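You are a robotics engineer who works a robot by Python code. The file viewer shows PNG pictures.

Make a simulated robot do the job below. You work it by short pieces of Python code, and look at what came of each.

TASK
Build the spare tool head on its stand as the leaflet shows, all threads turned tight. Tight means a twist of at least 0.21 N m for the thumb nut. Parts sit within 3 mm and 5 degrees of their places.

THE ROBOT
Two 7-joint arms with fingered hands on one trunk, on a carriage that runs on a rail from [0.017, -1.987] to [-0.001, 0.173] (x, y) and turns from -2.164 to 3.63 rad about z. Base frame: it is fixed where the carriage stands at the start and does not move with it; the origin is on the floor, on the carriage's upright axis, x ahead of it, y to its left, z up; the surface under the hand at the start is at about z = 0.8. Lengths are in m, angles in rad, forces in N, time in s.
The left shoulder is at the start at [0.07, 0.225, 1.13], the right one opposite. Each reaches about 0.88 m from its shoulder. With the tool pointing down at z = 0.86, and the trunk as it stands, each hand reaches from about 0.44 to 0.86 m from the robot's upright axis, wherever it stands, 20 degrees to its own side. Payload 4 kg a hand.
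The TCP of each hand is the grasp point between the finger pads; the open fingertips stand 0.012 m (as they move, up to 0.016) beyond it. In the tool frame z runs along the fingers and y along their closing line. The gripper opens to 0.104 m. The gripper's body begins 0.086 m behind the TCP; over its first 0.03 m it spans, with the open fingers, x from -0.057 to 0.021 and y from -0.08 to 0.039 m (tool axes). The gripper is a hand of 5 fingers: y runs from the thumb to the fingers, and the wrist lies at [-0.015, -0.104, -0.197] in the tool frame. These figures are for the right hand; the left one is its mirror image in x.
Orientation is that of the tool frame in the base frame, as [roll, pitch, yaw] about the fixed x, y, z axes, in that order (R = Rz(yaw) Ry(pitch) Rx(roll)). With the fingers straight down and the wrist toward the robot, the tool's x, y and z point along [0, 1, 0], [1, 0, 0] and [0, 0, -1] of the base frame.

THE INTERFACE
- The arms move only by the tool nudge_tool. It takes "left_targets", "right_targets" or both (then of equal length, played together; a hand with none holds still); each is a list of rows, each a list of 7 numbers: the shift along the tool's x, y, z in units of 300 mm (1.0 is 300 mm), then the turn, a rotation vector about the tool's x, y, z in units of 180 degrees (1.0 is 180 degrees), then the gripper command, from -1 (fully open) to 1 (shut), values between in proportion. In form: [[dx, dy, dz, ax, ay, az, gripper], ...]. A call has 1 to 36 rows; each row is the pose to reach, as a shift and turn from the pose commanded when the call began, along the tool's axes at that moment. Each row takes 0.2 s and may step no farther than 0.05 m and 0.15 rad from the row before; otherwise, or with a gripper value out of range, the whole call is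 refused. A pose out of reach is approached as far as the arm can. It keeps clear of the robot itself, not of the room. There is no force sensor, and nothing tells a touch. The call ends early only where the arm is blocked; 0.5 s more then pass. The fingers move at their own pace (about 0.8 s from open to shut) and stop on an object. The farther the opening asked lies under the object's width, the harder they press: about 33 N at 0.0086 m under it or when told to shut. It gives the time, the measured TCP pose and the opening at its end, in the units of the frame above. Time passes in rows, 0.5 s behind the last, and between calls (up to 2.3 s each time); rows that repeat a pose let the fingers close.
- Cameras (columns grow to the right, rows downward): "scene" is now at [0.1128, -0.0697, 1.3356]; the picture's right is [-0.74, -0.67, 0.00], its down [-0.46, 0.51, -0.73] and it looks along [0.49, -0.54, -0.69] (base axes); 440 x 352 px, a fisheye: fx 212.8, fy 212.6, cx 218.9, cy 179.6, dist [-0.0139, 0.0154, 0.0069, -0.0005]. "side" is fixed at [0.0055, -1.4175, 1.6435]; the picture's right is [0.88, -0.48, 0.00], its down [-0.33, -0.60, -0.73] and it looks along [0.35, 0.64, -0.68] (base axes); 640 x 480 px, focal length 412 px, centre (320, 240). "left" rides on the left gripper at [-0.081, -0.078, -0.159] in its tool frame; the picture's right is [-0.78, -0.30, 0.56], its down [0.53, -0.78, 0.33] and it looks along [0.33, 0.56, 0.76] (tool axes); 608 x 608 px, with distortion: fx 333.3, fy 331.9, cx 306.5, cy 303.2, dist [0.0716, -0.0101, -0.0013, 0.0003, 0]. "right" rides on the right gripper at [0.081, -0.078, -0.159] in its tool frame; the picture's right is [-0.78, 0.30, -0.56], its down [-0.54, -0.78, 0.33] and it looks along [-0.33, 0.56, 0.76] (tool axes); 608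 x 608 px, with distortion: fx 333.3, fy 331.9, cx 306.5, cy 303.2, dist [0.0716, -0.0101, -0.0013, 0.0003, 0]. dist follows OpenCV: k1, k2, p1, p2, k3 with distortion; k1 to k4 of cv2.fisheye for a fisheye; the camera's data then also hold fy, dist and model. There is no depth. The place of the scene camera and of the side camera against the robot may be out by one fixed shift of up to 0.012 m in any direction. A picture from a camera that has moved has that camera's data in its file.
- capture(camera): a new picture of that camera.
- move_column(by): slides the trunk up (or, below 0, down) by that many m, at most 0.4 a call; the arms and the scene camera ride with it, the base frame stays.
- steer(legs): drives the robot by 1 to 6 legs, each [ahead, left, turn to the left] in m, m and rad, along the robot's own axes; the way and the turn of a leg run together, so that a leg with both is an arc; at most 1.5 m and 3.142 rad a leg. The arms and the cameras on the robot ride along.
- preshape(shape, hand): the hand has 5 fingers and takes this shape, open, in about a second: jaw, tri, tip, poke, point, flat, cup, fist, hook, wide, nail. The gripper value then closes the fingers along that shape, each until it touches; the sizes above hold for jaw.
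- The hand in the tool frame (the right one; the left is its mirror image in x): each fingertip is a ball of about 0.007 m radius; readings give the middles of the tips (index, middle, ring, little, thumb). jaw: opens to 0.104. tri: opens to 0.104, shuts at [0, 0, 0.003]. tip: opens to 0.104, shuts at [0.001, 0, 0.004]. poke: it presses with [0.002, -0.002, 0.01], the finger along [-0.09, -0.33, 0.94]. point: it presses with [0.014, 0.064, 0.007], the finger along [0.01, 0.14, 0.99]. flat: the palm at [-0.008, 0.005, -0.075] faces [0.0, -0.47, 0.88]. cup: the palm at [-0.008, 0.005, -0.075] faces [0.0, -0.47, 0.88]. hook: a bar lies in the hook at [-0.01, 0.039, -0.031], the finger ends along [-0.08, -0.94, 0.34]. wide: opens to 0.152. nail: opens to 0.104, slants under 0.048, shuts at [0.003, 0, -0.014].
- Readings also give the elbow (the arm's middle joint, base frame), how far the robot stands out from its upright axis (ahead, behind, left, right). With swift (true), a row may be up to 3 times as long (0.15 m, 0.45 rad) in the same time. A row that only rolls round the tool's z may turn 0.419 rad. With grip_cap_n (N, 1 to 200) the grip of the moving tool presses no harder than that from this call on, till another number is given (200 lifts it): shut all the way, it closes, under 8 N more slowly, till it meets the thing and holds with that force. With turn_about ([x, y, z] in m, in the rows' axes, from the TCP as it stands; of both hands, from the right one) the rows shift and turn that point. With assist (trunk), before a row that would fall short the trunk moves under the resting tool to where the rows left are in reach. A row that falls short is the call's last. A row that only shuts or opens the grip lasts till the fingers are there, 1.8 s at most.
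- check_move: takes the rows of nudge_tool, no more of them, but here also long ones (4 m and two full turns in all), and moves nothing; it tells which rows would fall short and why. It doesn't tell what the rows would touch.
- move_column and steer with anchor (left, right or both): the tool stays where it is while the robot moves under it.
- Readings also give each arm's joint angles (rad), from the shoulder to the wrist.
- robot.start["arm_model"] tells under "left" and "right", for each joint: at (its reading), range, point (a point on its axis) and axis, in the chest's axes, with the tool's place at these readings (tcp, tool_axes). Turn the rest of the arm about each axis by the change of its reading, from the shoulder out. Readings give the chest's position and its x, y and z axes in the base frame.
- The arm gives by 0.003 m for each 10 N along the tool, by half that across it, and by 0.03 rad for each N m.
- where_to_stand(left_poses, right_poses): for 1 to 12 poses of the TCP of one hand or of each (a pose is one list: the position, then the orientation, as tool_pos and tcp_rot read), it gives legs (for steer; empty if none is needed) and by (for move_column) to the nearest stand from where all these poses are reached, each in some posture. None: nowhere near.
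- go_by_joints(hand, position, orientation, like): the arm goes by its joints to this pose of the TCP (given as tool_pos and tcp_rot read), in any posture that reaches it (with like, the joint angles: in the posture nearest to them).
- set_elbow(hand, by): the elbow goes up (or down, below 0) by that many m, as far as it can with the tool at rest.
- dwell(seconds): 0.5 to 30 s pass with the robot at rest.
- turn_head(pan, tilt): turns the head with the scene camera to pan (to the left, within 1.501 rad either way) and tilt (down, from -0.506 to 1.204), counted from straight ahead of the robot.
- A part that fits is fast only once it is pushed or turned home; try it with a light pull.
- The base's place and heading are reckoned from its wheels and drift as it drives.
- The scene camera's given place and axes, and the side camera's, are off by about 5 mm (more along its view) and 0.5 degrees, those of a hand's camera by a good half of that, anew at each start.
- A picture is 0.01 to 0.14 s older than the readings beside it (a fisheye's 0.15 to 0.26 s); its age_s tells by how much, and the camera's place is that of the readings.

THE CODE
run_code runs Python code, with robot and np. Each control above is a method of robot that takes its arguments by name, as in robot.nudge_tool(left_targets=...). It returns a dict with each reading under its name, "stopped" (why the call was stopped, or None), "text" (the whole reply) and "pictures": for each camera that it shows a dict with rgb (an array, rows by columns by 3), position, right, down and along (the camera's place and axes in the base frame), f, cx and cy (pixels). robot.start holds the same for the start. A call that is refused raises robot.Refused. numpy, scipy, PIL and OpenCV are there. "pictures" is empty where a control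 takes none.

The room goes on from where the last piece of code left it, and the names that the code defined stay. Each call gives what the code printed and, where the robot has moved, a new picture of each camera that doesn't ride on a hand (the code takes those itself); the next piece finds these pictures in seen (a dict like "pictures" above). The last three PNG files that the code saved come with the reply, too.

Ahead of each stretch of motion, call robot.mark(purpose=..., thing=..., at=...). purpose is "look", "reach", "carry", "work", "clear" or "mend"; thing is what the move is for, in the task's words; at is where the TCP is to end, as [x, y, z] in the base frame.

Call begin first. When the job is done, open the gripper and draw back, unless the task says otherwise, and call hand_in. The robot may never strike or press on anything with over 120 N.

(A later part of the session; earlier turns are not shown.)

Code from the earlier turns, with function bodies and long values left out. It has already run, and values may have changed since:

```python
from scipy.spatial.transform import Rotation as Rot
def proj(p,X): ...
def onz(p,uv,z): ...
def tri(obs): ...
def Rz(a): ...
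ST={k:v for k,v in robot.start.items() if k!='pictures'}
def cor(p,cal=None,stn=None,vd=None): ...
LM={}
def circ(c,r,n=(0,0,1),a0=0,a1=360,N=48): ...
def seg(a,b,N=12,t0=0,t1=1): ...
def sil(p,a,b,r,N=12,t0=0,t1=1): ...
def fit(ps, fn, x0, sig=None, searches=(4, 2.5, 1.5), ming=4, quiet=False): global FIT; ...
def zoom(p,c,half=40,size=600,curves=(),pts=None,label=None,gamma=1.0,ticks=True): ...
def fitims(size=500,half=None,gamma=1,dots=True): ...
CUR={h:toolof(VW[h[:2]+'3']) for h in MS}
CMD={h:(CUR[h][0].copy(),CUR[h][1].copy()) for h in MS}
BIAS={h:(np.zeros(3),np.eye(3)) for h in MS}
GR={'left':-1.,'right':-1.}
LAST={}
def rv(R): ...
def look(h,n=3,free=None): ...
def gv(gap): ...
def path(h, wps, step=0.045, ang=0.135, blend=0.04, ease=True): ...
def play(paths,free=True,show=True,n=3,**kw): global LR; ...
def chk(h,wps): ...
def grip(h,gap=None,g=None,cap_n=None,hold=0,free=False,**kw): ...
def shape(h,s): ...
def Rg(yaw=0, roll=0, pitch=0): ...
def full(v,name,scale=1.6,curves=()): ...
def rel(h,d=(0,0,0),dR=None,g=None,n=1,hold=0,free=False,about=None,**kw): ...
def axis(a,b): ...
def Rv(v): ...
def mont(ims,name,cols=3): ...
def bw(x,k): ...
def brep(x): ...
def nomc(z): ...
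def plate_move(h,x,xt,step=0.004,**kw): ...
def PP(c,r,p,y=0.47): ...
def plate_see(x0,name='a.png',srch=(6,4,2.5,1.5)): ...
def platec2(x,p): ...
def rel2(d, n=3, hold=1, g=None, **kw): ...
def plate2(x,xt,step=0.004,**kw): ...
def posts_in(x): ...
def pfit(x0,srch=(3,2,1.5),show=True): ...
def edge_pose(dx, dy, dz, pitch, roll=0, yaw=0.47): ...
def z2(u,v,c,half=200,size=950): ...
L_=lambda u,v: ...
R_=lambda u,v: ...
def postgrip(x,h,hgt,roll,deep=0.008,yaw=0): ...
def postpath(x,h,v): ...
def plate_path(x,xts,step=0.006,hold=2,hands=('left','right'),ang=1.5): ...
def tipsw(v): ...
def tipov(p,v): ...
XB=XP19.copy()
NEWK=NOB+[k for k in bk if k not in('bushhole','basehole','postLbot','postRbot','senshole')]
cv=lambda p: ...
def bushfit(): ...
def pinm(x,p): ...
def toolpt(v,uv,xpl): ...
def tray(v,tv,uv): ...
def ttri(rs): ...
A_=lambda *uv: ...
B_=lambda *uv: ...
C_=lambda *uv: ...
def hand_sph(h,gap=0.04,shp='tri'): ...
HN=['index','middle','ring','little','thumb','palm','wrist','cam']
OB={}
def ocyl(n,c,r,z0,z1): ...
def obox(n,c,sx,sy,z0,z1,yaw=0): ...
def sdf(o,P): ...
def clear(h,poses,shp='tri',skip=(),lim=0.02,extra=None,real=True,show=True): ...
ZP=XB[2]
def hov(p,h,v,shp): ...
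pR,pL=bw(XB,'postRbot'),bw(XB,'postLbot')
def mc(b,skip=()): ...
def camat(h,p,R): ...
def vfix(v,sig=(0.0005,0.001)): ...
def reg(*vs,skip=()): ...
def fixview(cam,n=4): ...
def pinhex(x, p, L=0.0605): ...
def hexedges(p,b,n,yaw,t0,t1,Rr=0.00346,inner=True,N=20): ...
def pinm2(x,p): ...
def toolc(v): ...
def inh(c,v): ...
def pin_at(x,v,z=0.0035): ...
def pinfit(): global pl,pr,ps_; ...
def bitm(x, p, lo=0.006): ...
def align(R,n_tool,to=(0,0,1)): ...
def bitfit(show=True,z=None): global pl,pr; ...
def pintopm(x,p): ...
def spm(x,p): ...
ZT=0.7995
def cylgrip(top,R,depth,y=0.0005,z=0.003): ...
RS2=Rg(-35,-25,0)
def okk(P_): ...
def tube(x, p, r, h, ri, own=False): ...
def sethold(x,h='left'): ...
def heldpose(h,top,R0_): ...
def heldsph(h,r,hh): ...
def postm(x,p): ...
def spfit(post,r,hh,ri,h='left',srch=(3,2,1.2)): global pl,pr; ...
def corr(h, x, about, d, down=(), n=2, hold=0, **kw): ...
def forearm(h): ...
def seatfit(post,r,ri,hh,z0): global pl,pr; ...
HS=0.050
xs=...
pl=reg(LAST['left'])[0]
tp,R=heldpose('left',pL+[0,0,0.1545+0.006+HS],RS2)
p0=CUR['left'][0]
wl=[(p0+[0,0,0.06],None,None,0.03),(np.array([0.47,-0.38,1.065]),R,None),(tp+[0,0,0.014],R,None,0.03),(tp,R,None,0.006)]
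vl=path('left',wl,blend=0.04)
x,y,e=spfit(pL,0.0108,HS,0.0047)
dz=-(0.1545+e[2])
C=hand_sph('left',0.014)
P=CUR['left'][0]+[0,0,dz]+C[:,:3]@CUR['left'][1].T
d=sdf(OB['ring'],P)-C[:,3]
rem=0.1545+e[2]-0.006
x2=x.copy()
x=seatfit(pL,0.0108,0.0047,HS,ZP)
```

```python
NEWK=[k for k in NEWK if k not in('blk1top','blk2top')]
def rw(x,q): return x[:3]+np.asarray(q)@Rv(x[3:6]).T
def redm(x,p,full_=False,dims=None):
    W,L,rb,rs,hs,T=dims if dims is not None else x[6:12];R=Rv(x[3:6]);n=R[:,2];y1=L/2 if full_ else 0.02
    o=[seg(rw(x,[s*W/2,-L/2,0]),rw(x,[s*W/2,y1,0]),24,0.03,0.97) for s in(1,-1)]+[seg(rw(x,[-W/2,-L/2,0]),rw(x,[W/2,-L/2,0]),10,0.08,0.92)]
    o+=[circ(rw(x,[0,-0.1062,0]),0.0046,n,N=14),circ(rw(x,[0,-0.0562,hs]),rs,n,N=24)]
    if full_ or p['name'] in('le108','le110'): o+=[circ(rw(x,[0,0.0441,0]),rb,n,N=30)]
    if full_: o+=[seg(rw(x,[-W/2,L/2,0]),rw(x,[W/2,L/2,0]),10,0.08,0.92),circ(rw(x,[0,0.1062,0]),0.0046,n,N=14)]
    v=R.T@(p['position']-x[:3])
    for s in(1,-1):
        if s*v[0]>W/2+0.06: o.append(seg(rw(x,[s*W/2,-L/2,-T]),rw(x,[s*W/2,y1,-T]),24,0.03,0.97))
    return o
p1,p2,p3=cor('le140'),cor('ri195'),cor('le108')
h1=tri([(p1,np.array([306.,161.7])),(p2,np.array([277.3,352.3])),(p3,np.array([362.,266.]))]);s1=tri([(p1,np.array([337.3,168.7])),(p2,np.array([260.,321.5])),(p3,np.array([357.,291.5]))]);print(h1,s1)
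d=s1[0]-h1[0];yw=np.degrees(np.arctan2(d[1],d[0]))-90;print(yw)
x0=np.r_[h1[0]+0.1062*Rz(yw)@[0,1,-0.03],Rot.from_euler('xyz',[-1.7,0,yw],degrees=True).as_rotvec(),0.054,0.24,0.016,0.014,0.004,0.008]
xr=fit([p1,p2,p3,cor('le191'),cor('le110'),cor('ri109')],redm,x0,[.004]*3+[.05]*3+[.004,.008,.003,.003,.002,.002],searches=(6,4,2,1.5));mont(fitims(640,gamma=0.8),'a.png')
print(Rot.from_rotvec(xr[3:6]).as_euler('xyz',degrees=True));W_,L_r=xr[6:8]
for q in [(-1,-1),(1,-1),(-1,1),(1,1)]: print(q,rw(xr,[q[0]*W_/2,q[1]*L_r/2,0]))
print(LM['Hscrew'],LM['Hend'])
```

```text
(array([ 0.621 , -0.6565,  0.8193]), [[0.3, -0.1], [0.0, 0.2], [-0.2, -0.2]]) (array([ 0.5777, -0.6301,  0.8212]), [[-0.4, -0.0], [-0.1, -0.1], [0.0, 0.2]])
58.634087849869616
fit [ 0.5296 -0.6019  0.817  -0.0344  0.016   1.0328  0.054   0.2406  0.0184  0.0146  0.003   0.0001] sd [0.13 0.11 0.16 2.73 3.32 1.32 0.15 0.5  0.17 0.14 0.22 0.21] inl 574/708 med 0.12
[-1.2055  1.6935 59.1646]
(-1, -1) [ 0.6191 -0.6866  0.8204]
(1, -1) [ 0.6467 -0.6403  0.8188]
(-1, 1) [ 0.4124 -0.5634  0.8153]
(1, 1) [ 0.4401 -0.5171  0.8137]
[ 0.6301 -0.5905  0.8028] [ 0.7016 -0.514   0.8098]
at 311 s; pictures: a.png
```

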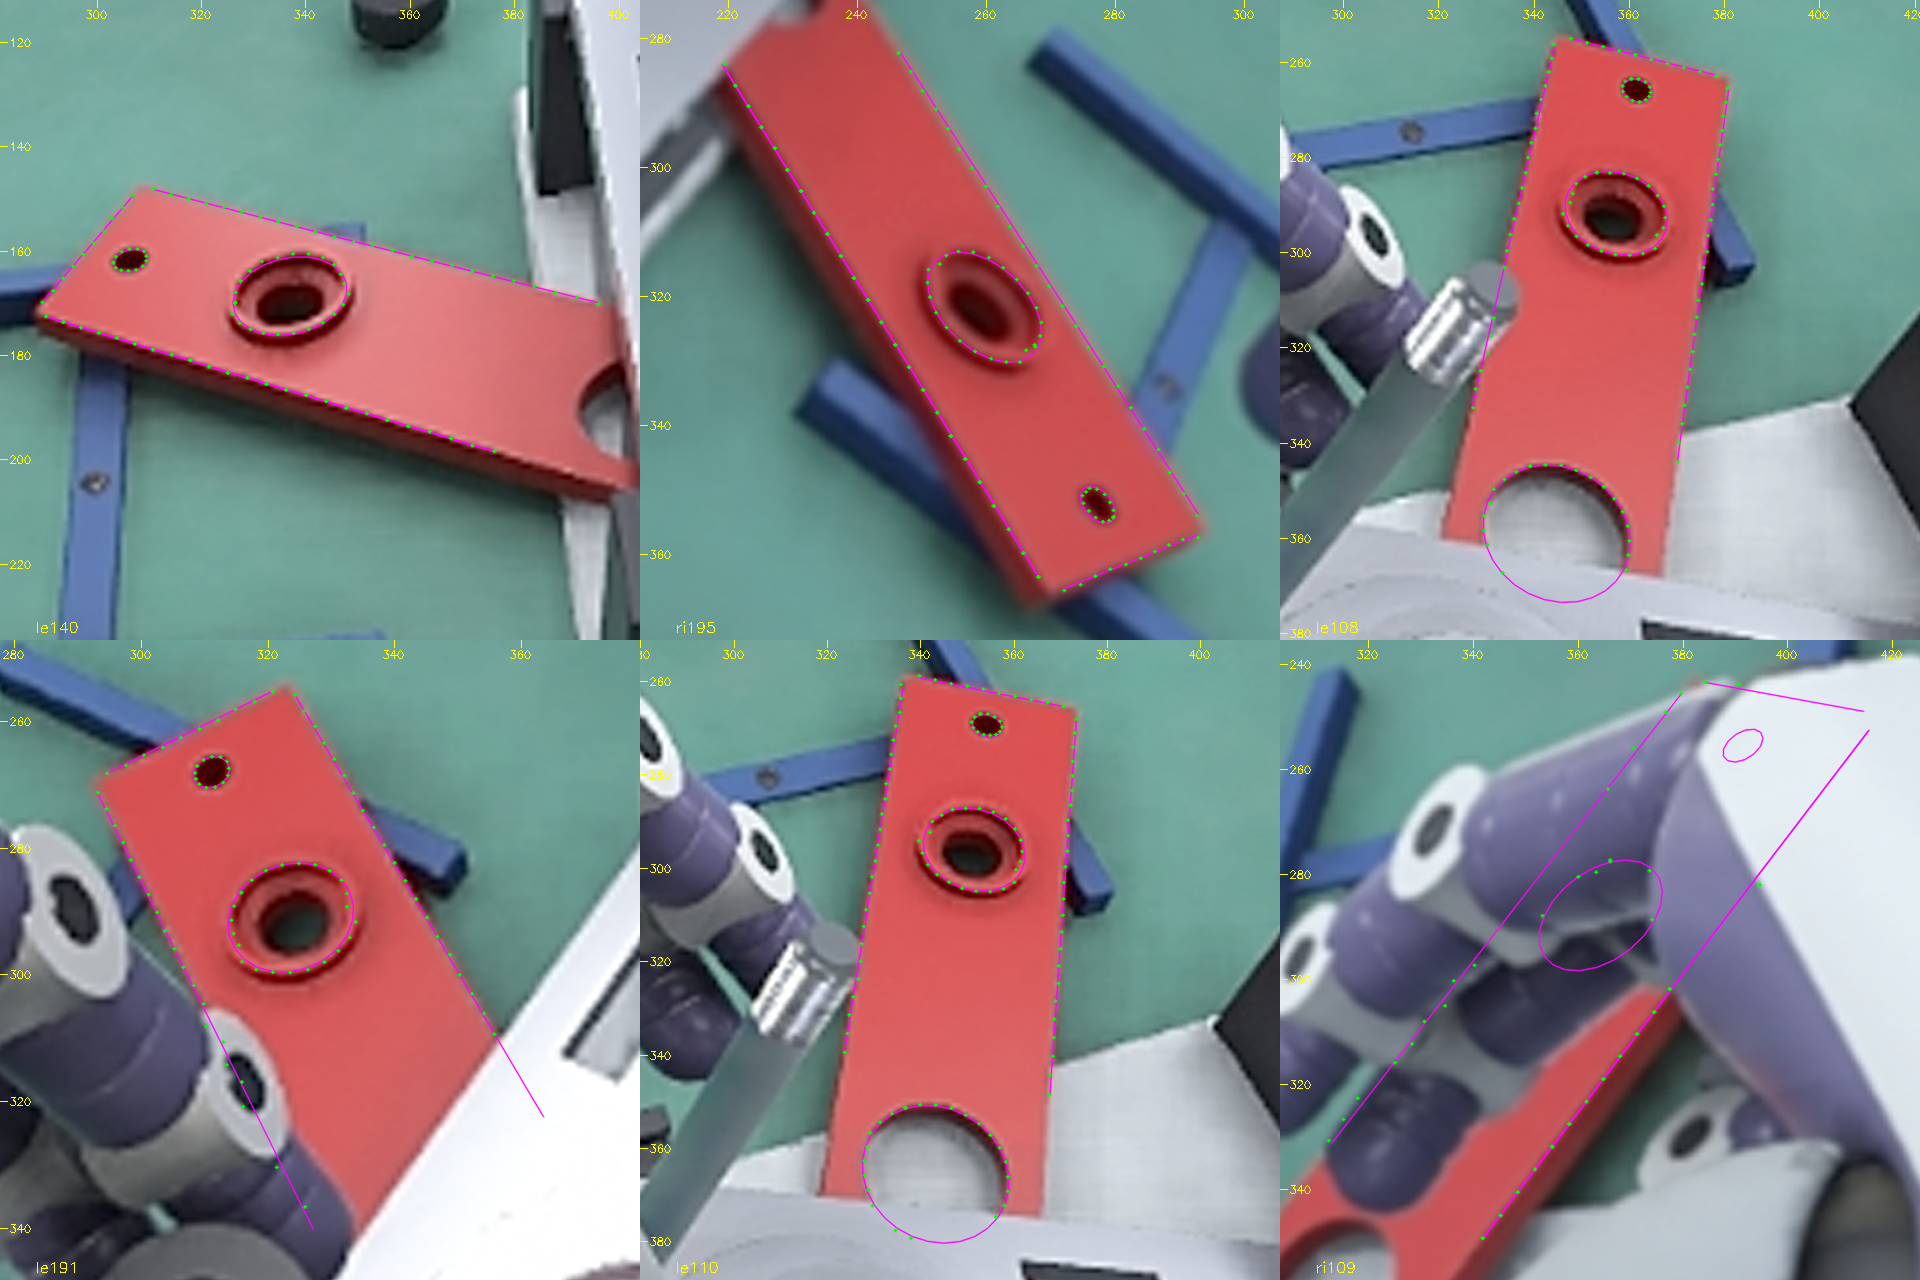

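```python
RD=(0.054,0.2404,0.0184,0.0146,0.003,0.008);XR=xr[:6].copy()
ft=[onz(p1,np.array(u),0.8055) for u in[(381.,130.),(397.,272.)]];print(ft)
OB.pop('base');obox('base',XB,0.12,0.2444,ZP-0.007,ZP,0.45);obox('foot',XB,2*(ft[0][0]-XB[0]),0.272,ZT,0.8055,0.45)
for s,n in((1,'supL'),(-1,'supR')): obox(n,bw(XB,[0,s*0.106,0]),0.134,0.048,ZT,ZP-0.001,0.45)
obox('railR',(0.63,-0.665),0.14,0.011,ZT,0.810,0.5);obox('railL',(0.63,-0.515),0.14,0.011,ZT,0.810,0.5);ocyl('nutR',LM['nutR'],0.014,ZT,0.814);ocyl('nutL',LM['nutL'],0.014,ZT,0.814)
obox('grey',(0.763,-0.631),0.054,0.24,ZT,0.807,-9);ocyl('blue',LM['blue'],0.0165,ZT,0.81)
def redgrip(x,s=-0.010,roll=15):
    R=Rv(x[3:6])@Rg(0,roll,1);return rw(x,[0,s,-0.0042])-R@[0,-0.0007,0.0034],R
gR=redgrip(XR);print(gR[0])
for g_ in(0.054,0.068): clear('right',[(gR[0]+[0,0,dz],gR[1],gv(g_)) for dz in(0,0.02,0.04)])
HR=(gR[1].T@(XR[:3]-gR[0]),gR[1].T@Rv(XR[3:6]))
def tool_for_plate(xt,H=None):
    c,Q=H or HR;R=Rv(xt[3:6])@Q.T;return xt[:3]-R@c,R
def platesph(H,W=0.054,L=0.24,T=0.008):
    c,Q=H;pts=[[sx*(W/2-0.004),y,-T/2] for sx in(-1,0,1) for y in np.linspace(-L/2+0.004,L/2-0.004,40)];return np.c_[c+np.array(pts)@Q.T,np.full(len(pts),0.005)]
XRF=PP(np.r_[(pL+pR)[:2]/2,ZP+0.058],0,0,0.45);XRH=XRF.copy();XRH[2]=ZP+0.1545+0.008+0.006
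way=[PP(XR[:3]+[0.002,-0.002,0.014],0,0,59),PP([0.572,-0.632,0.832],0,0,52),PP([0.592,-0.642,0.834],0,0,35),PP([0.588,-0.63,0.84],0,0,15),PP([0.57,-0.61,0.93],0,0,3),PP([0.53,-0.598,1.04],0,0,0.45),PP([0.44,-0.5965,1.04],0,0,0.45),XRH]
seq=[tool_for_plate(a+(b-a)*t)+(gv(0.054),) for a,b in zip(way[:-1],way[1:]) for t in np.linspace(0,1,6)]
clear('right',seq,extra=platesph(HR),lim=0.03)
clear('right',[tool_for_plate(XRF)+(gv(0.07),)],lim=0.03)
chk('right',[(gR[0]+[0,0,0.08],gR[1]),gR]+[tool_for_plate(w) for w in way]+[tool_for_plate(XRF)])
def occl(q,pt,h,pose,gap=0.054,shp='tri'):
    C=hand_sph(h,gap,shp);P=pose[0]+C[:,:3]@pose[1].T;d=pt-q['position'];L=np.linalg.norm(d);d/=L;t=np.clip((P-q['position'])@d,0.06,L);return round(float((np.linalg.norm(P-q['position']-np.outer(t,d),axis=1)-C[:,3]).min()*1000))
TH=tool_for_plate(XRH);qr=camat('right',*TH)
for y_ in(0.1062,-0.1062): print('own',proj(qr,rw(XRH,[0,y_,0])),occl(qr,rw(XRH,[0,y_,0]),'right',TH))
for P0,R_ in[((0.60,-0.38,1.03),Rg(-95,-20,10)),((0.56,-0.34,1.0),Rg(-85,-15,15)),((0.61,-0.42,1.04),Rg(-105,-15,10))]:
    q=camat('left',np.array(P0),R_);print(P0,q['position'],[(np.round(proj(q,t)),occl(q,t,'right',TH),occl(q,t,'left',(np.array(P0),R_))) for t in(rw(XRH,[0,0.1062,0]),rw(XRH,[0,-0.1062,0]),rw(XRF,[0,0.1062,0]),XR[:3])]);chk('left',[(np.array([0.5,-0.45,1.03]),Rg(-60,-20,0)),(np.array(P0),R_)])
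```

```text
[array([ 0.514 , -0.7264,  0.8055]), array([ 0.514 , -0.4626,  0.8055])]
[ 0.5393 -0.6069  0.8164]
right clear: {'foot': (np.float64(2.9), 'thumb', 0), 'table': (np.float64(3.4), 'middle', 0), 'base': (np.float64(5.2), 'thumb', 1), 'supR': (np.float64(19.0), 'thumb', 0)}
right clear: {'foot': (np.float64(1.3), 'thumb', 0), 'base': (np.float64(2.3), 'thumb', 1), 'table': (np.float64(3.3), 'middle', 0), 'supR': (np.float64(15.2), 'thumb', 0)}
right clear: {'supL': (np.float64(5.0), 'held', 0), 'postR': (np.float64(5.0), 'held', 41), 'postL': (np.float64(5.0), 'held', 41), 'base': (np.float64(7.4), 'thumb', 0), 'railR': (np.float64(10.2), 'thumb', 5), 'foot': (np.float64(15.1), 'thumb', 0), 'railL': (np.float64(17.6), 'held', 14), 'supR': (np.float64(17.8), 'thumb', 1), 'table': (np.float64(18.0), 'middle', 0), 'ring': (np.float64(24.0), 'held', 8), 'ring2': (np.float64(25.1), 'held', 4)}
right clear: {'postR': (np.float64(8.6), 'palm', 0), 'pin': (np.float64(13.6), 'ring', 0), 'ring': (np.float64(24.8), 'thumb', 0), 'sensor': (np.float64(26.0), 'thumb', 0)}
every row is in reach
own [ 98.1456 275.3961] 53
own [445.3314 430.4354] -12
(0.6, -0.38, 1.03) [ 0.5837 -0.2729  1.1916] [(array([471., 167.]), 106, 53), (array([362.,  96.]), -6, 53), (array([463., 267.]), 147, 54), (array([354., 295.]), 148, 21)]
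every row is in reach
(0.56, -0.34, 1.0) [ 0.5078 -0.2267  1.1493] [(array([443., 129.]), 106, 52), (array([379.,  69.]), 5, 52), (array([456., 244.]), 150, 54), (array([366., 276.]), 155, 33)]
every row is in reach
(0.61, -0.42, 1.04) [ 0.599  -0.308   1.1987] [(array([474., 171.]), 106, 53), (array([335., 117.]), -8, 53), (array([476., 268.]), 143, 54), (array([360., 312.]), 142, 24)]
every row is in reach
at 311 s; pictures: scene, side
```

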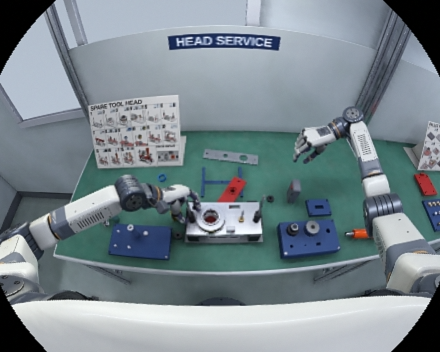

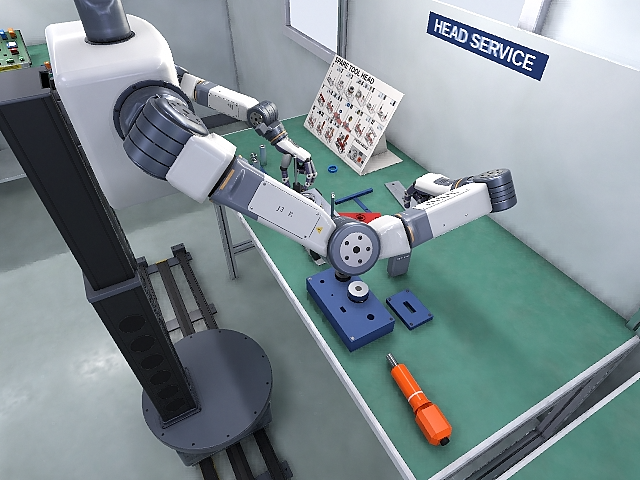

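```python
robot.mark(purpose='reach',thing='red plate',at=[float(v) for v in gR[0]])
shape('right','tri');look('right',free=True)
gR=redgrip(XR,-0.011,13);HR=(gR[1].T@(XR[:3]-gR[0]),gR[1].T@Rv(XR[3:6]));ax=Rv(XR[3:6])[:,1]
clear('right',[tool_for_plate(XRF)+(gv(0.07),)],lim=0.03)
wr=[(gR[0]-ax*0.05+[0,0,0.085],gR[1],gv(0.07)),(gR[0]-ax*0.014+[0,0,0.016],gR[1],gv(0.07),0.02),(gR[0]-ax*0.002+[0,0,0.003],gR[1],gv(0.07),0.007)]
p0=CUR['left'][0];obsL=np.array([0.56,-0.34,1.0]);ROL=Rg(-85,-15,15)
wl=[(p0+[0,0,0.04],None,None,0.03),(p0+[0.035,0.05,0.09],None,None),(obsL,ROL,None)]
vl=path('left',wl,blend=0.03);vr=path('right',wr,blend=0.02)
clear('left',vl,real=False,lim=0.03);clear('right',vr,real=False,lim=0.03);print(len(vl),len(vr))
P_={'left':vl,'right':vr+[vr[-1]]}
if okk(P_):
    play(P_,free=True);pl,pr=reg()
    x=fit([pl,pr],lambda x,p:redm(x,p,dims=RD),XR,[.001]*3+[.01]*3,searches=(3,2,1.2));mont(fitims(900,half=130),'a.png',2)
    tc,Rc=toolc(LAST['right']);g2=redgrip(x,-0.011,13);print('to go',(g2[0]-tc)*1000,rv(g2[1]@Rc.T),ST['right_fingertips']);clear('right',[(tc,Rc,gv(0.07)),g2+(gv(0.07),)])
```

```text
tri [[0.0089, 0.0576, 0.0032], [-0.0093, 0.0561, 0.0049], [-0.0251, -0.0068, -0.0557], [-0.0373, -0.0085, -0.0616], [0.0003, -0.058, 0.0016]] 0.0974
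right clear: {'postR': (np.float64(10.8), 'palm', 0), 'pin': (np.float64(14.8), 'ring', 0), 'ring': (np.float64(24.8), 'index', 0), 'sensor': (np.float64(26.0), 'thumb', 0)}
left clear: {'blkL': (np.float64(7.3), 'thumb', 0), 'postL': (np.float64(12.9), 'palm', 0), 'ring': (np.float64(19.2), 'middle', 0), 'ring2': (np.float64(21.2), 'index', 0)}
right clear: {'base': (np.float64(4.5), 'thumb', 13), 'foot': (np.float64(4.8), 'thumb', 13), 'table': (np.float64(6.8), 'middle', 13), 'supR': (np.float64(14.3), 'thumb', 12), 'postR': (np.float64(20.6), 'cam', 11)}
11 14
every row is in reach
left le197 t 315.1 p [ 0.5602 -0.3383  1.0004] rot [-15.78 -14.22 -81.15] meas-cmd [0.6 2.9 4.6] [ 0.32 -0.07 -0.06] gap 0.0377 chest z 1.3143
right ri198 t 315.1 p [ 0.5419 -0.6101  0.8195] rot [11.98  0.38 59.12] meas-cmd [0.2 0.1 0.6] [0.22 0.18 0.12] gap 0.0702 chest z 1.3143
le197 12 lm, med 0.37 [-0.2 -0.6  0.3  0.1 -0.4  0.2]
ri198 2 lm, med 1.01 [0. 0. 0. 0. 0. 0.]
fit [ 0.5302 -0.6021  0.817  -0.0325  0.0161  1.0319] sd [0.34 0.24 0.27 4.36 6.35 2.31] inl 106/216 med 0.15
to go [-1.3121  2.5582 -3.1626] [-0.298   0.0659 -0.2138] [[0.0079, 0.0407, 0.0037], [-0.009, 0.0424, 0.0041], [-0.0251, -0.0068, -0.0557], [-0.0373, -0.0085, -0.0616], [0.0008, -0.0433, 0.003]]
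right clear: {'foot': (np.float64(1.6), 'thumb', 1), 'base': (np.float64(3.5), 'thumb', 1), 'table': (np.float64(3.6), 'middle', 1), 'supR': (np.float64(12.8), 'thumb', 0), 'postR': (np.float64(19.0), 'cam', 0)}
at 315 s; pictures: scene, side, a.png
```

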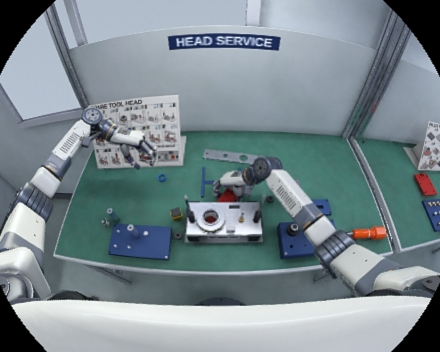

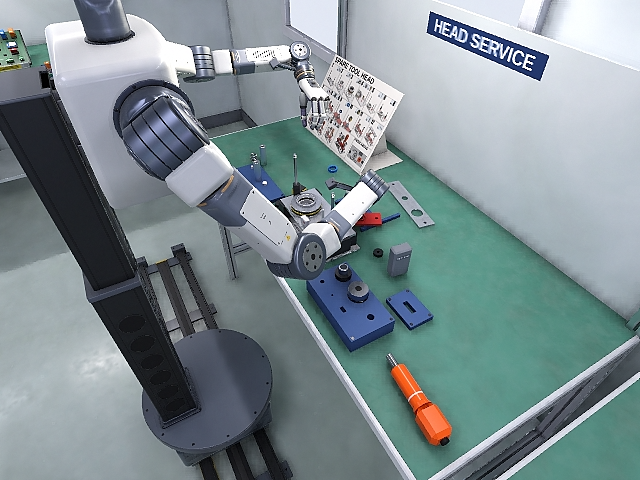

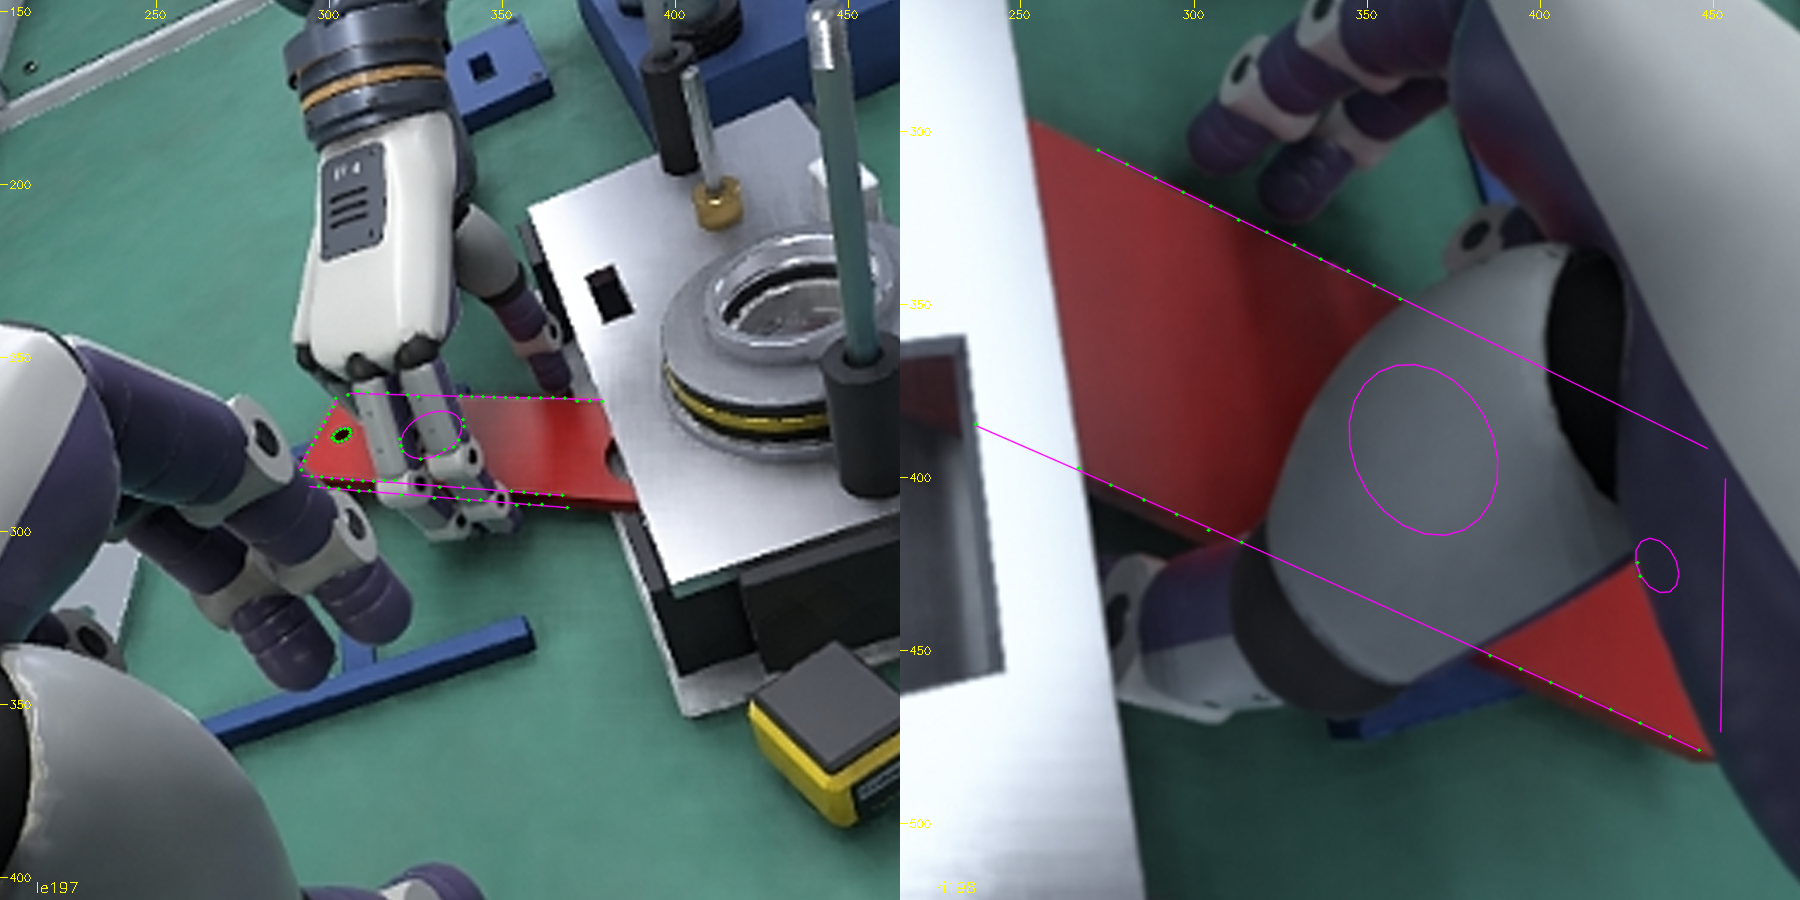

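```python
robot.mark(purpose='reach',thing='red plate',at=[float(v) for v in g2[0]])
d=g2[0]-tc;p,R=CMD['right']
play({'right':[(p+d*0.6,R,gv(0.065)),(p+d,R,gv(0.060)),(p+d,R,gv(0.060)),(p+d,R,1.0),(p+d,R,1.0)]},free=False,grip_cap_n=30)
print(ST['right_fingertips'])
assert 0.044<ST['right_finger_gap']<0.058
robot.mark(purpose='carry',thing='red plate',at=[float(v) for v in CUR['right'][0]+[0.003,-0.002,0.012]])
rel('right',(0.003,-0.002,0.012),n=3)
def redfit(x0,full_=False,srch=(4,2.5,1.2),extra=()):
    global pl,pr
    look('left');pl,pr=reg()
    x=fit([pl,pr,*extra],lambda x,p:redm(x,p,full_,dims=RD),x0,[.002]*3+[.02]*3,searches=srch,ming=6);print('centre',x[:3],'rpy',np.round(Rot.from_rotvec(x[3:6]).as_euler('xyz',degrees=True),2));return x
x0=XR.copy();x0[:3]+=[0.003,-0.002,0.010]
x=redfit(x0);mont(fitims(900,half=130),'a.png',2);print(ST['right_fingertips'])
```

```text
right ri199 t 316.9 p [ 0.5405 -0.6073  0.8163] rot [11.93  0.49 59.01] meas-cmd [0.1 0.4 0.6] [0.1  0.19 0.01] gap 0.0433 chest z 1.3143
[[0.0092, 0.0314, 0.0046], [-0.0089, 0.0311, 0.0037], [-0.0243, -0.0067, -0.0626], [-0.0361, -0.0071, -0.0678], [0.0001, -0.0299, 0.0023]]
Traceback (most recent call last):
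  File "code159", line 5, in <module>
    assert 0.044<ST['right_finger_gap']<0.058
           ^^^^^^^^^^^^^^^^^^^^^^^^^^^^^^^^^^
AssertionError
at 317 s; pictures: scene, side
```

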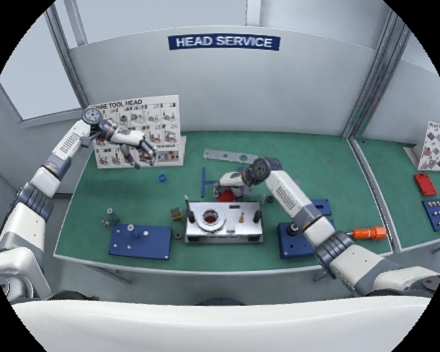

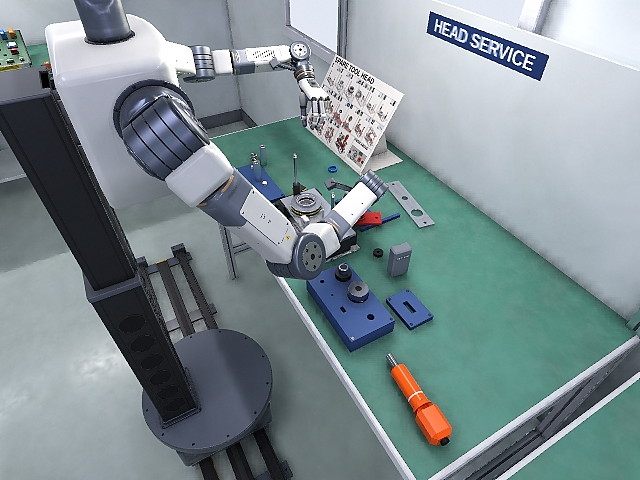

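```python
robot.mark(purpose='carry',thing='red plate',at=[float(v) for v in CUR['right'][0]+[0.003,-0.002,0.012]])
rel('right',(0.003,-0.002,0.012),n=3)
def redfit(x0,full_=False,srch=(4,2.5,1.2),extra=()):
    global pl,pr
    look('left');pl,pr=reg()
    x=fit([pl,pr,*extra],lambda x,p:redm(x,p,full_,dims=RD),x0,[.002]*3+[.02]*3,searches=srch,ming=6);print('centre',x[:3],'rpy',np.round(Rot.from_rotvec(x[3:6]).as_euler('xyz',degrees=True),2));return x
x0=XR.copy();x0[:3]+=[0.003,-0.002,0.010]
x=redfit(x0);mont(fitims(900,half=130),'a.png',2);print(ST['right_fingertips'])
```

```text
right ri200 t 317.9 p [ 0.5416 -0.6099  0.8277] rot [12.03  0.4  59.08] meas-cmd [-1.8 -0.2  0. ] [0.23 0.23 0.08] gap 0.0426 chest z 1.3152
le201 11 lm, med 0.38 [-0.3 -0.6  0.5  0.  -0.3  0.3]
ri200 1 lm, med 1.09 [0. 0. 0. 0. 0. 0.]
fit [ 0.5352 -0.6039  0.8273 -0.033   0.0059  1.0255] sd [0.47 0.32 0.3  6.32 7.77 3.44] inl 80/216 med 0.18
centre [ 0.5352 -0.6039  0.8273] rpy [-1.42  1.17 58.75]
[[0.0092, 0.0314, 0.0046], [-0.0089, 0.0311, 0.0037], [-0.0258, -0.0048, -0.0651], [-0.0368, -0.0058, -0.0699], [0.0001, -0.0299, 0.0023]]
at 318 s; pictures: scene, side, a.png
```

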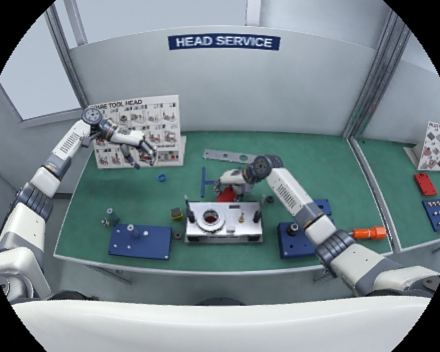

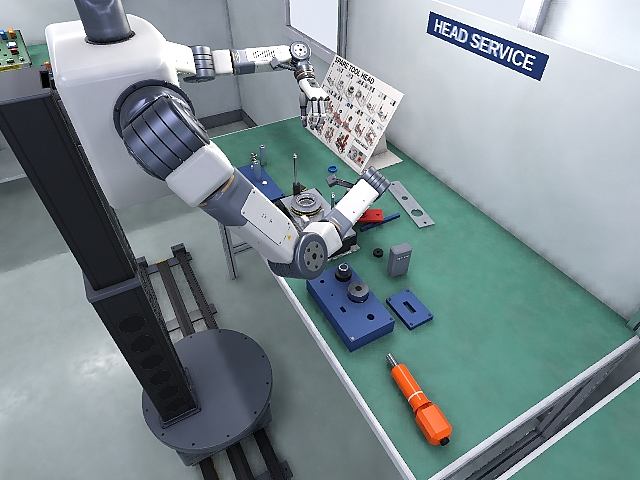

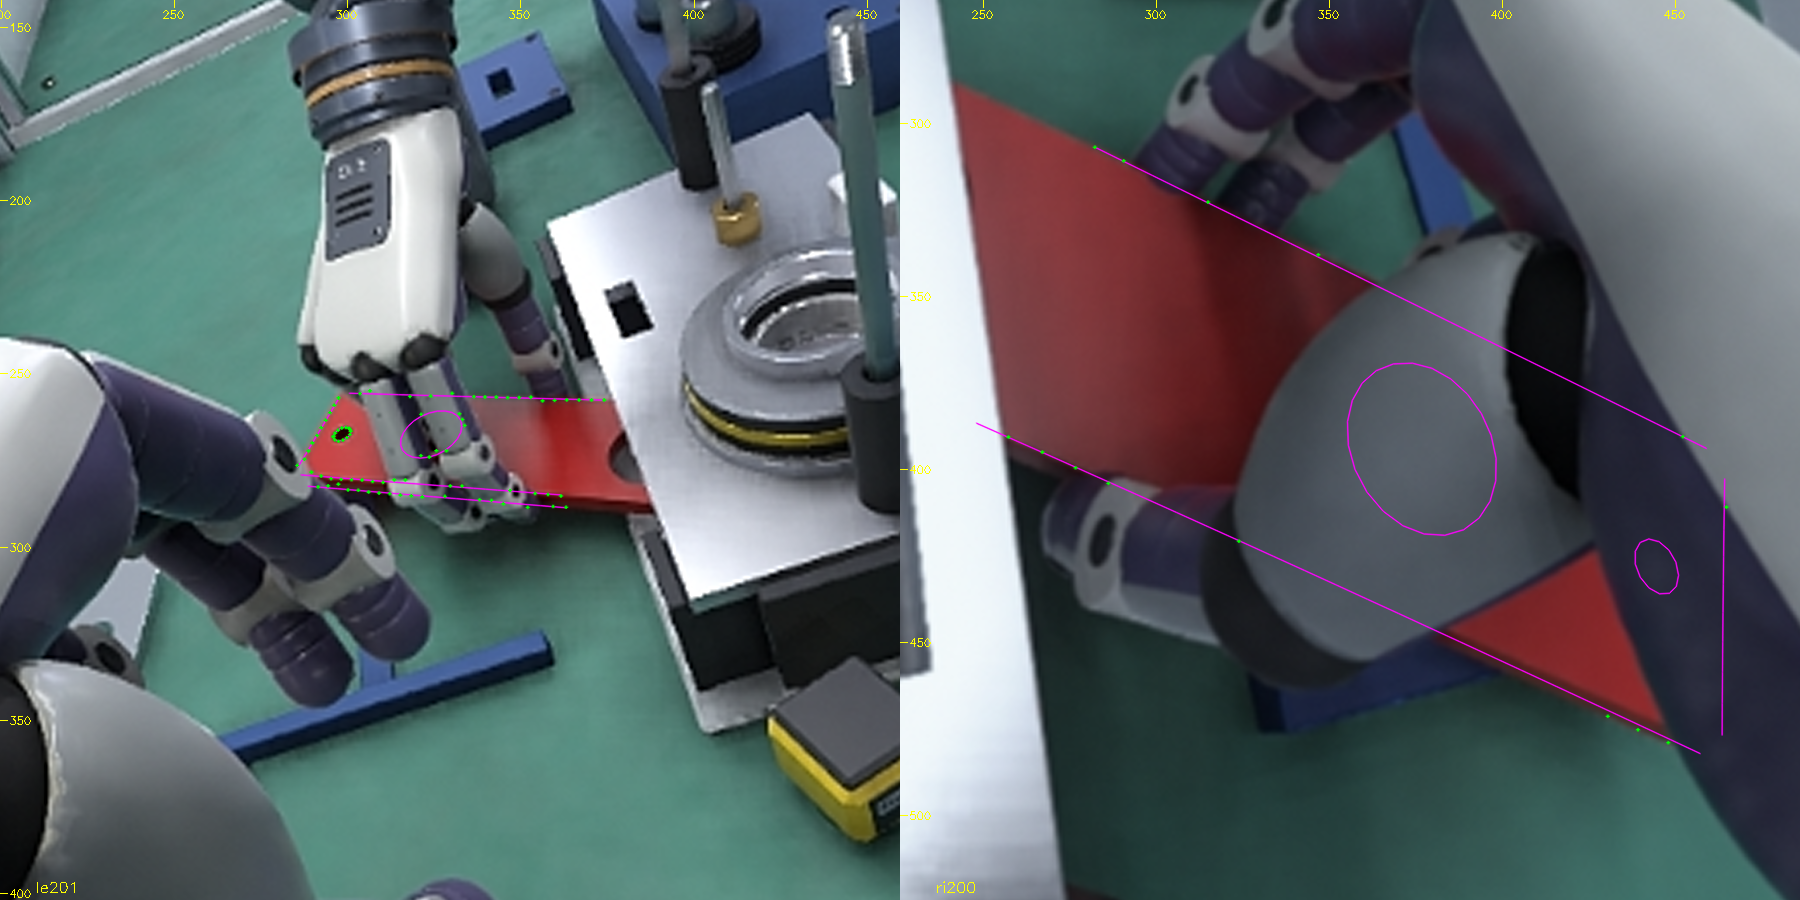

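```python
def setH(x,h='right'):
    tc,Rc=toolc(LAST[h]);H=(Rc.T@(x[:3]-tc),Rc.T@Rv(x[3:6]));print('in hand',H[0]*1000,np.round(rv(H[1]@HR[1].T),2));return H
HR=setH(x)
XRH=XRF.copy();XRH[2]=ZP+0.1545+0.009+0.014
way=[PP([0.572,-0.632,0.833],0,0,52),PP([0.592,-0.642,0.835],0,0,35),PP([0.588,-0.63,0.842],0,0,15),PP([0.57,-0.61,0.93],0,0,3),PP([0.53,-0.598,1.045],0,0,0.45),PP([0.44,-0.5965,1.045],0,0,0.45),XRH]
wr=[tool_for_plate(w)+(None,s) for w,s in zip(way,[0.018,0.02,0.02,0.03,0.035,0.03,0.008])]
vr=path('right',wr,blend=0.02,ang=0.1);b=clear('right',[(p,R,gv(0.05)) for p,R,g in vr],real=False,extra=platesph(HR),lim=0.03);print(len(vr))
if okk({'right':vr}):
    robot.mark(purpose='carry',thing='red plate',at=[float(v) for v in wr[-1][0]])
    play({'right':vr+[vr[-1]]},free=True)
    x=redfit(XRH,True,srch=(8,5,3,1.5));mont([zoom(p,np.clip(proj(p,x[:3]),230,380),230,950,redm(x,p,True,RD)) for p in(pl,pr)],'a.png',2)
```

```text
in hand [8.2802 1.8732 2.1852] [-0.31 -0.45  0.48]
right clear: {'supL': (np.float64(8.1), 'held', 0), 'foot': (np.float64(11.0), 'held', 0), 'railR': (np.float64(11.7), 'held', 0), 'postL': (np.float64(13.5), 'held', 20), 'postR': (np.float64(14.4), 'held', 20), 'base': (np.float64(14.9), 'held', 5), 'table': (np.float64(16.9), 'middle', 0), 'railL': (np.float64(18.8), 'held', 6), 'supR': (np.float64(19.9), 'thumb', 0), 'ring': (np.float64(23.7), 'held', 3), 'ring2': (np.float64(26.7), 'held', 2)}
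21
every row is in reach
right ri202 t 322.5 p [ 0.432  -0.6051  1.0338] rot [13.15 -0.69  0.57] meas-cmd [-0.   0.1 -1. ] [-0.08  0.27 -0.09] gap 0.0421 chest z 1.3157
le203 11 lm, med 0.46 [-0.5 -0.8  0.5  0.   0.   0.1]
ri202 8 lm, med 0.23 [-0.4 -0.4 -0.3  0.7 -0.4  0.7]
fit [ 0.4332 -0.5919  1.0353 -0.0435  0.0032  0.0177] sd [0.07 0.08 0.08 0.88 3.84 0.96] inl 187/300 med 0.20
centre [ 0.4332 -0.5919  1.0353] rpy [-2.49  0.21  1.01]
at 322 s; pictures: scene, side, a.png
```

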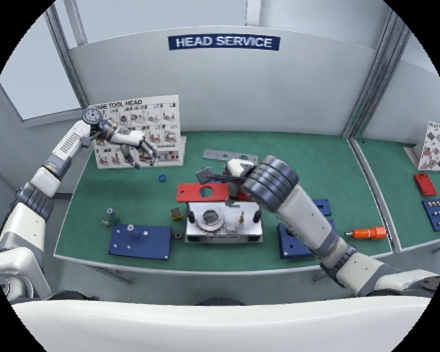

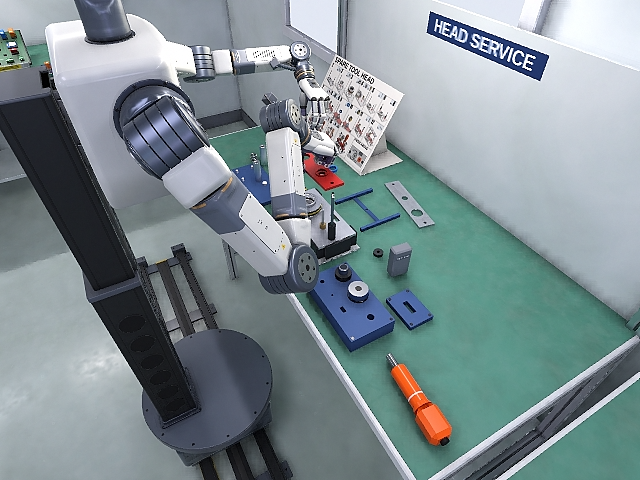

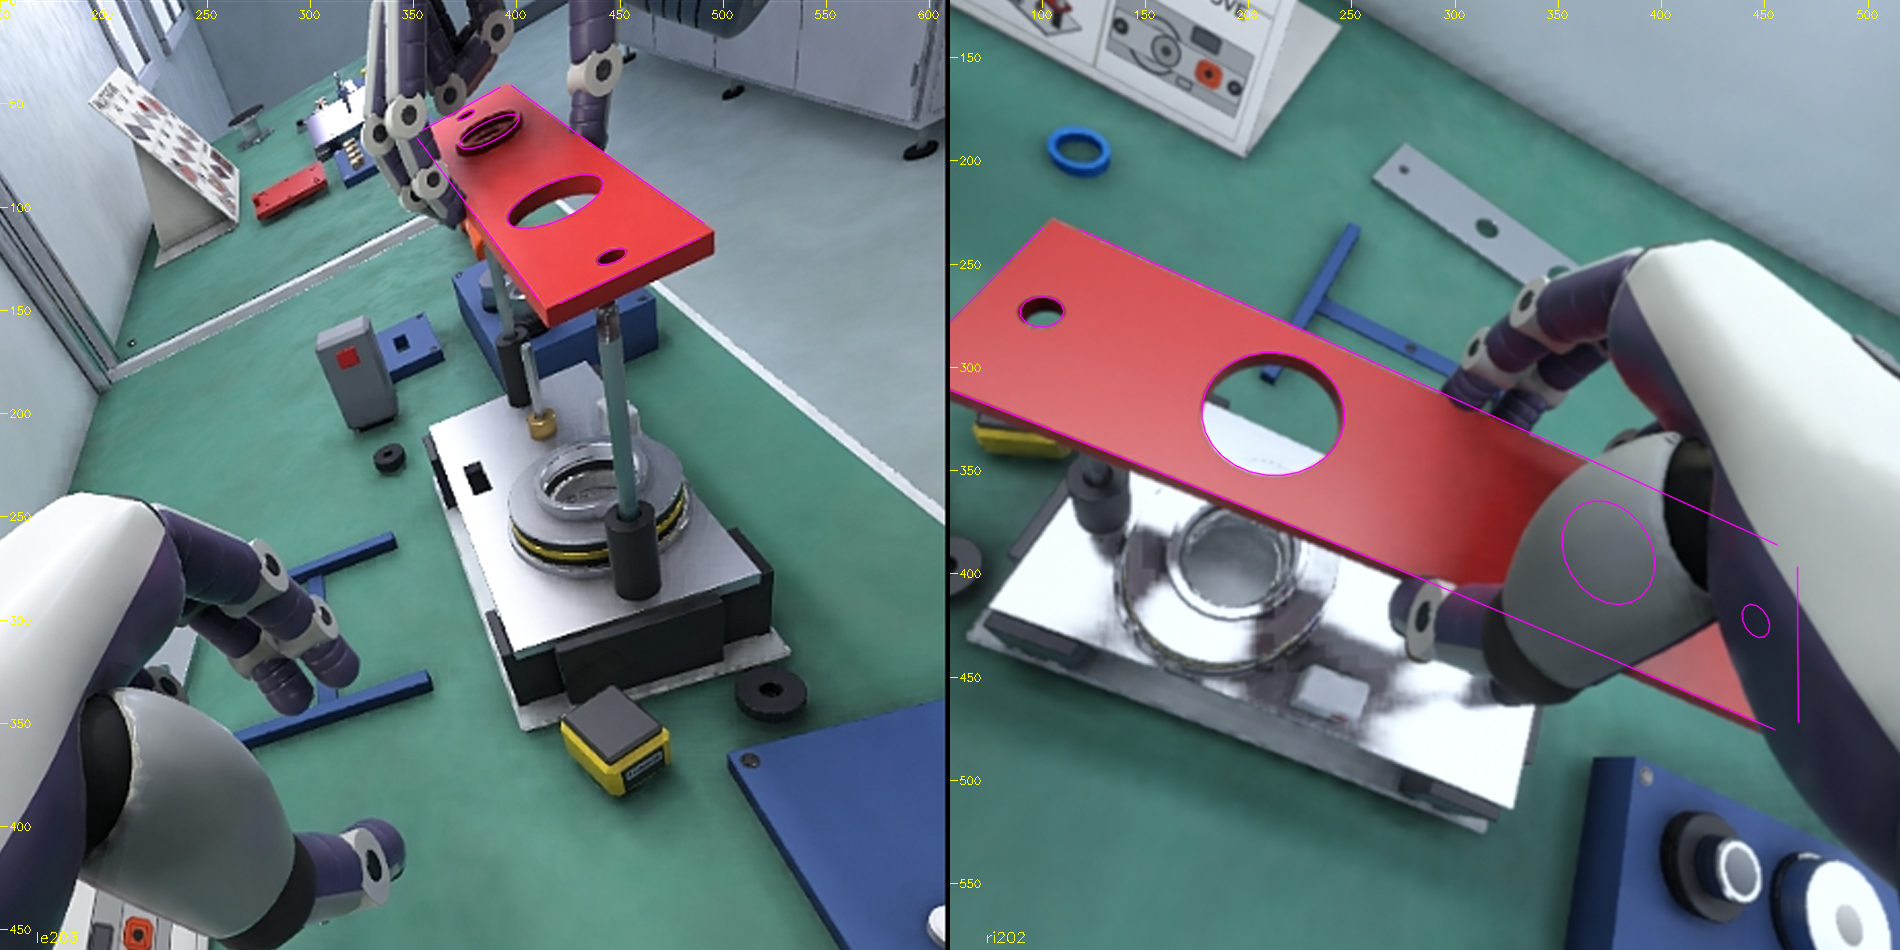

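```python
def endT(t,p): return [seg(rw(x,[-0.027,0.1202,-t[0]]),rw(x,[0.027,0.1202,-t[0]]),20,0.05,0.95)]
T_=fit([pl],endT,[0.009],[.003],searches=(2.5,1.5))[0]
RD=RD[:5]+(round(T_,4),)
def postfit(post,ps,z0=0.07,z1=0.14):
    y=fit(ps,lambda y,p:sil(p,np.r_[y[:2],ZP+z0],np.r_[y[:2],ZP+z1],0.004,24),post[:2],[.0005,.0005],searches=(2,1.2),quiet=True);return (y-post[:2])*1000
print(postfit(pL,[pl]),postfit(pR,[pl],0.06,0.11))
def holes(x,T):
    a,b=rw(x,[0,0.1062,-T]),rw(x,[0,-0.1062,-T]);print('L',np.round((a-pL-[0,0,0.1545])*1000,2),'R',np.round((b-pR-[0,0,0.1545])*1000,2))
holes(x,T_);HR=setH(x)
def moveplate(x,xt,h='right',step=0.004,hold=1,extra=(),**kw):
    p0,R0_=toolc(LAST[h]);Q=Rv(xt[3:6])@Rv(x[3:6]).T;d=xt[:3]+Q@(p0-x[:3])-p0;w=Rot.from_matrix(Q).as_rotvec();p,R=CMD[h]
    n=int(max(np.linalg.norm(d)/step,np.degrees(np.linalg.norm(w))/1.2))+1;v=[(p+d*i/n,Rv(w*i/n)@R,GR[h]) for i in range(1,n+1)]
    for dd,m in extra:
        p,R,g=v[-1];v+=[(p+np.asarray(dd,float)*i/m,R,g) for i in range(1,m+1)]
    return play({h:v+[v[-1]]*hold},free=False,**kw)
xt=XRF.copy();xt[2]=ZP+0.1545+T_+0.003
robot.mark(purpose='carry',thing='red plate',at=[float(v) for v in tool_for_plate(xt)[0]])
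moveplate(x,xt)
x=redfit(xt,True,srch=(4,2.5,1.2));holes(x,T_);HR=setH(x);print(postfit(pL,[pl],z1=0.13),postfit(pR,[pl],0.06,0.1))
mont([zoom(p,np.clip(proj(p,x[:3]),130,380),130 if p is pl else 230,950,redm(x,p,True,RD)) for p in(pl,pr)],'a.png',2)
```

```text
fit [0.0074] sd [0.13] inl 20/20 med 0.08
[ 0.21   -0.0758] [ 0.3396 -0.0527]
L [-1.78  4.16 10.96] R [ 0.3   4.39 20.19]
in hand [12.4161  1.2429  1.6856] [ 0.33 -2.24 -0.75]
right ri204 t 323.8 p [ 0.4333 -0.6091  1.0202] rot [15.68 -1.06  0.03] meas-cmd [ 0.7  0.5 -1.5] [-0.04  0.08 -0.01] gap 0.0427 chest z 1.3157
le205 10 lm, med 0.36 [-0.4 -0.5  0.5  0.3 -0.2 -0.1]
ri204 8 lm, med 0.25 [-0.1  0.3 -0.7 -0.2 -0.2 -0.2]
fit [ 0.4339 -0.5956  1.0223 -0.017  -0.0009 -0.0156] sd [0.07 0.08 0.09 0.92 4.24 0.92] inl 194/300 med 0.17
centre [ 0.4339 -0.5956  1.0223] rpy [-0.98 -0.06 -0.89]
L [2.42 0.71 0.81] R [-2.56  0.76  4.43]
in hand [13.4321  1.2941  2.0081] [-0.3  -0.98  1.38]
[ 0.2025 -0.0843] [ 0.4177 -0.0646]
at 324 s; pictures: scene, side, a.png
```

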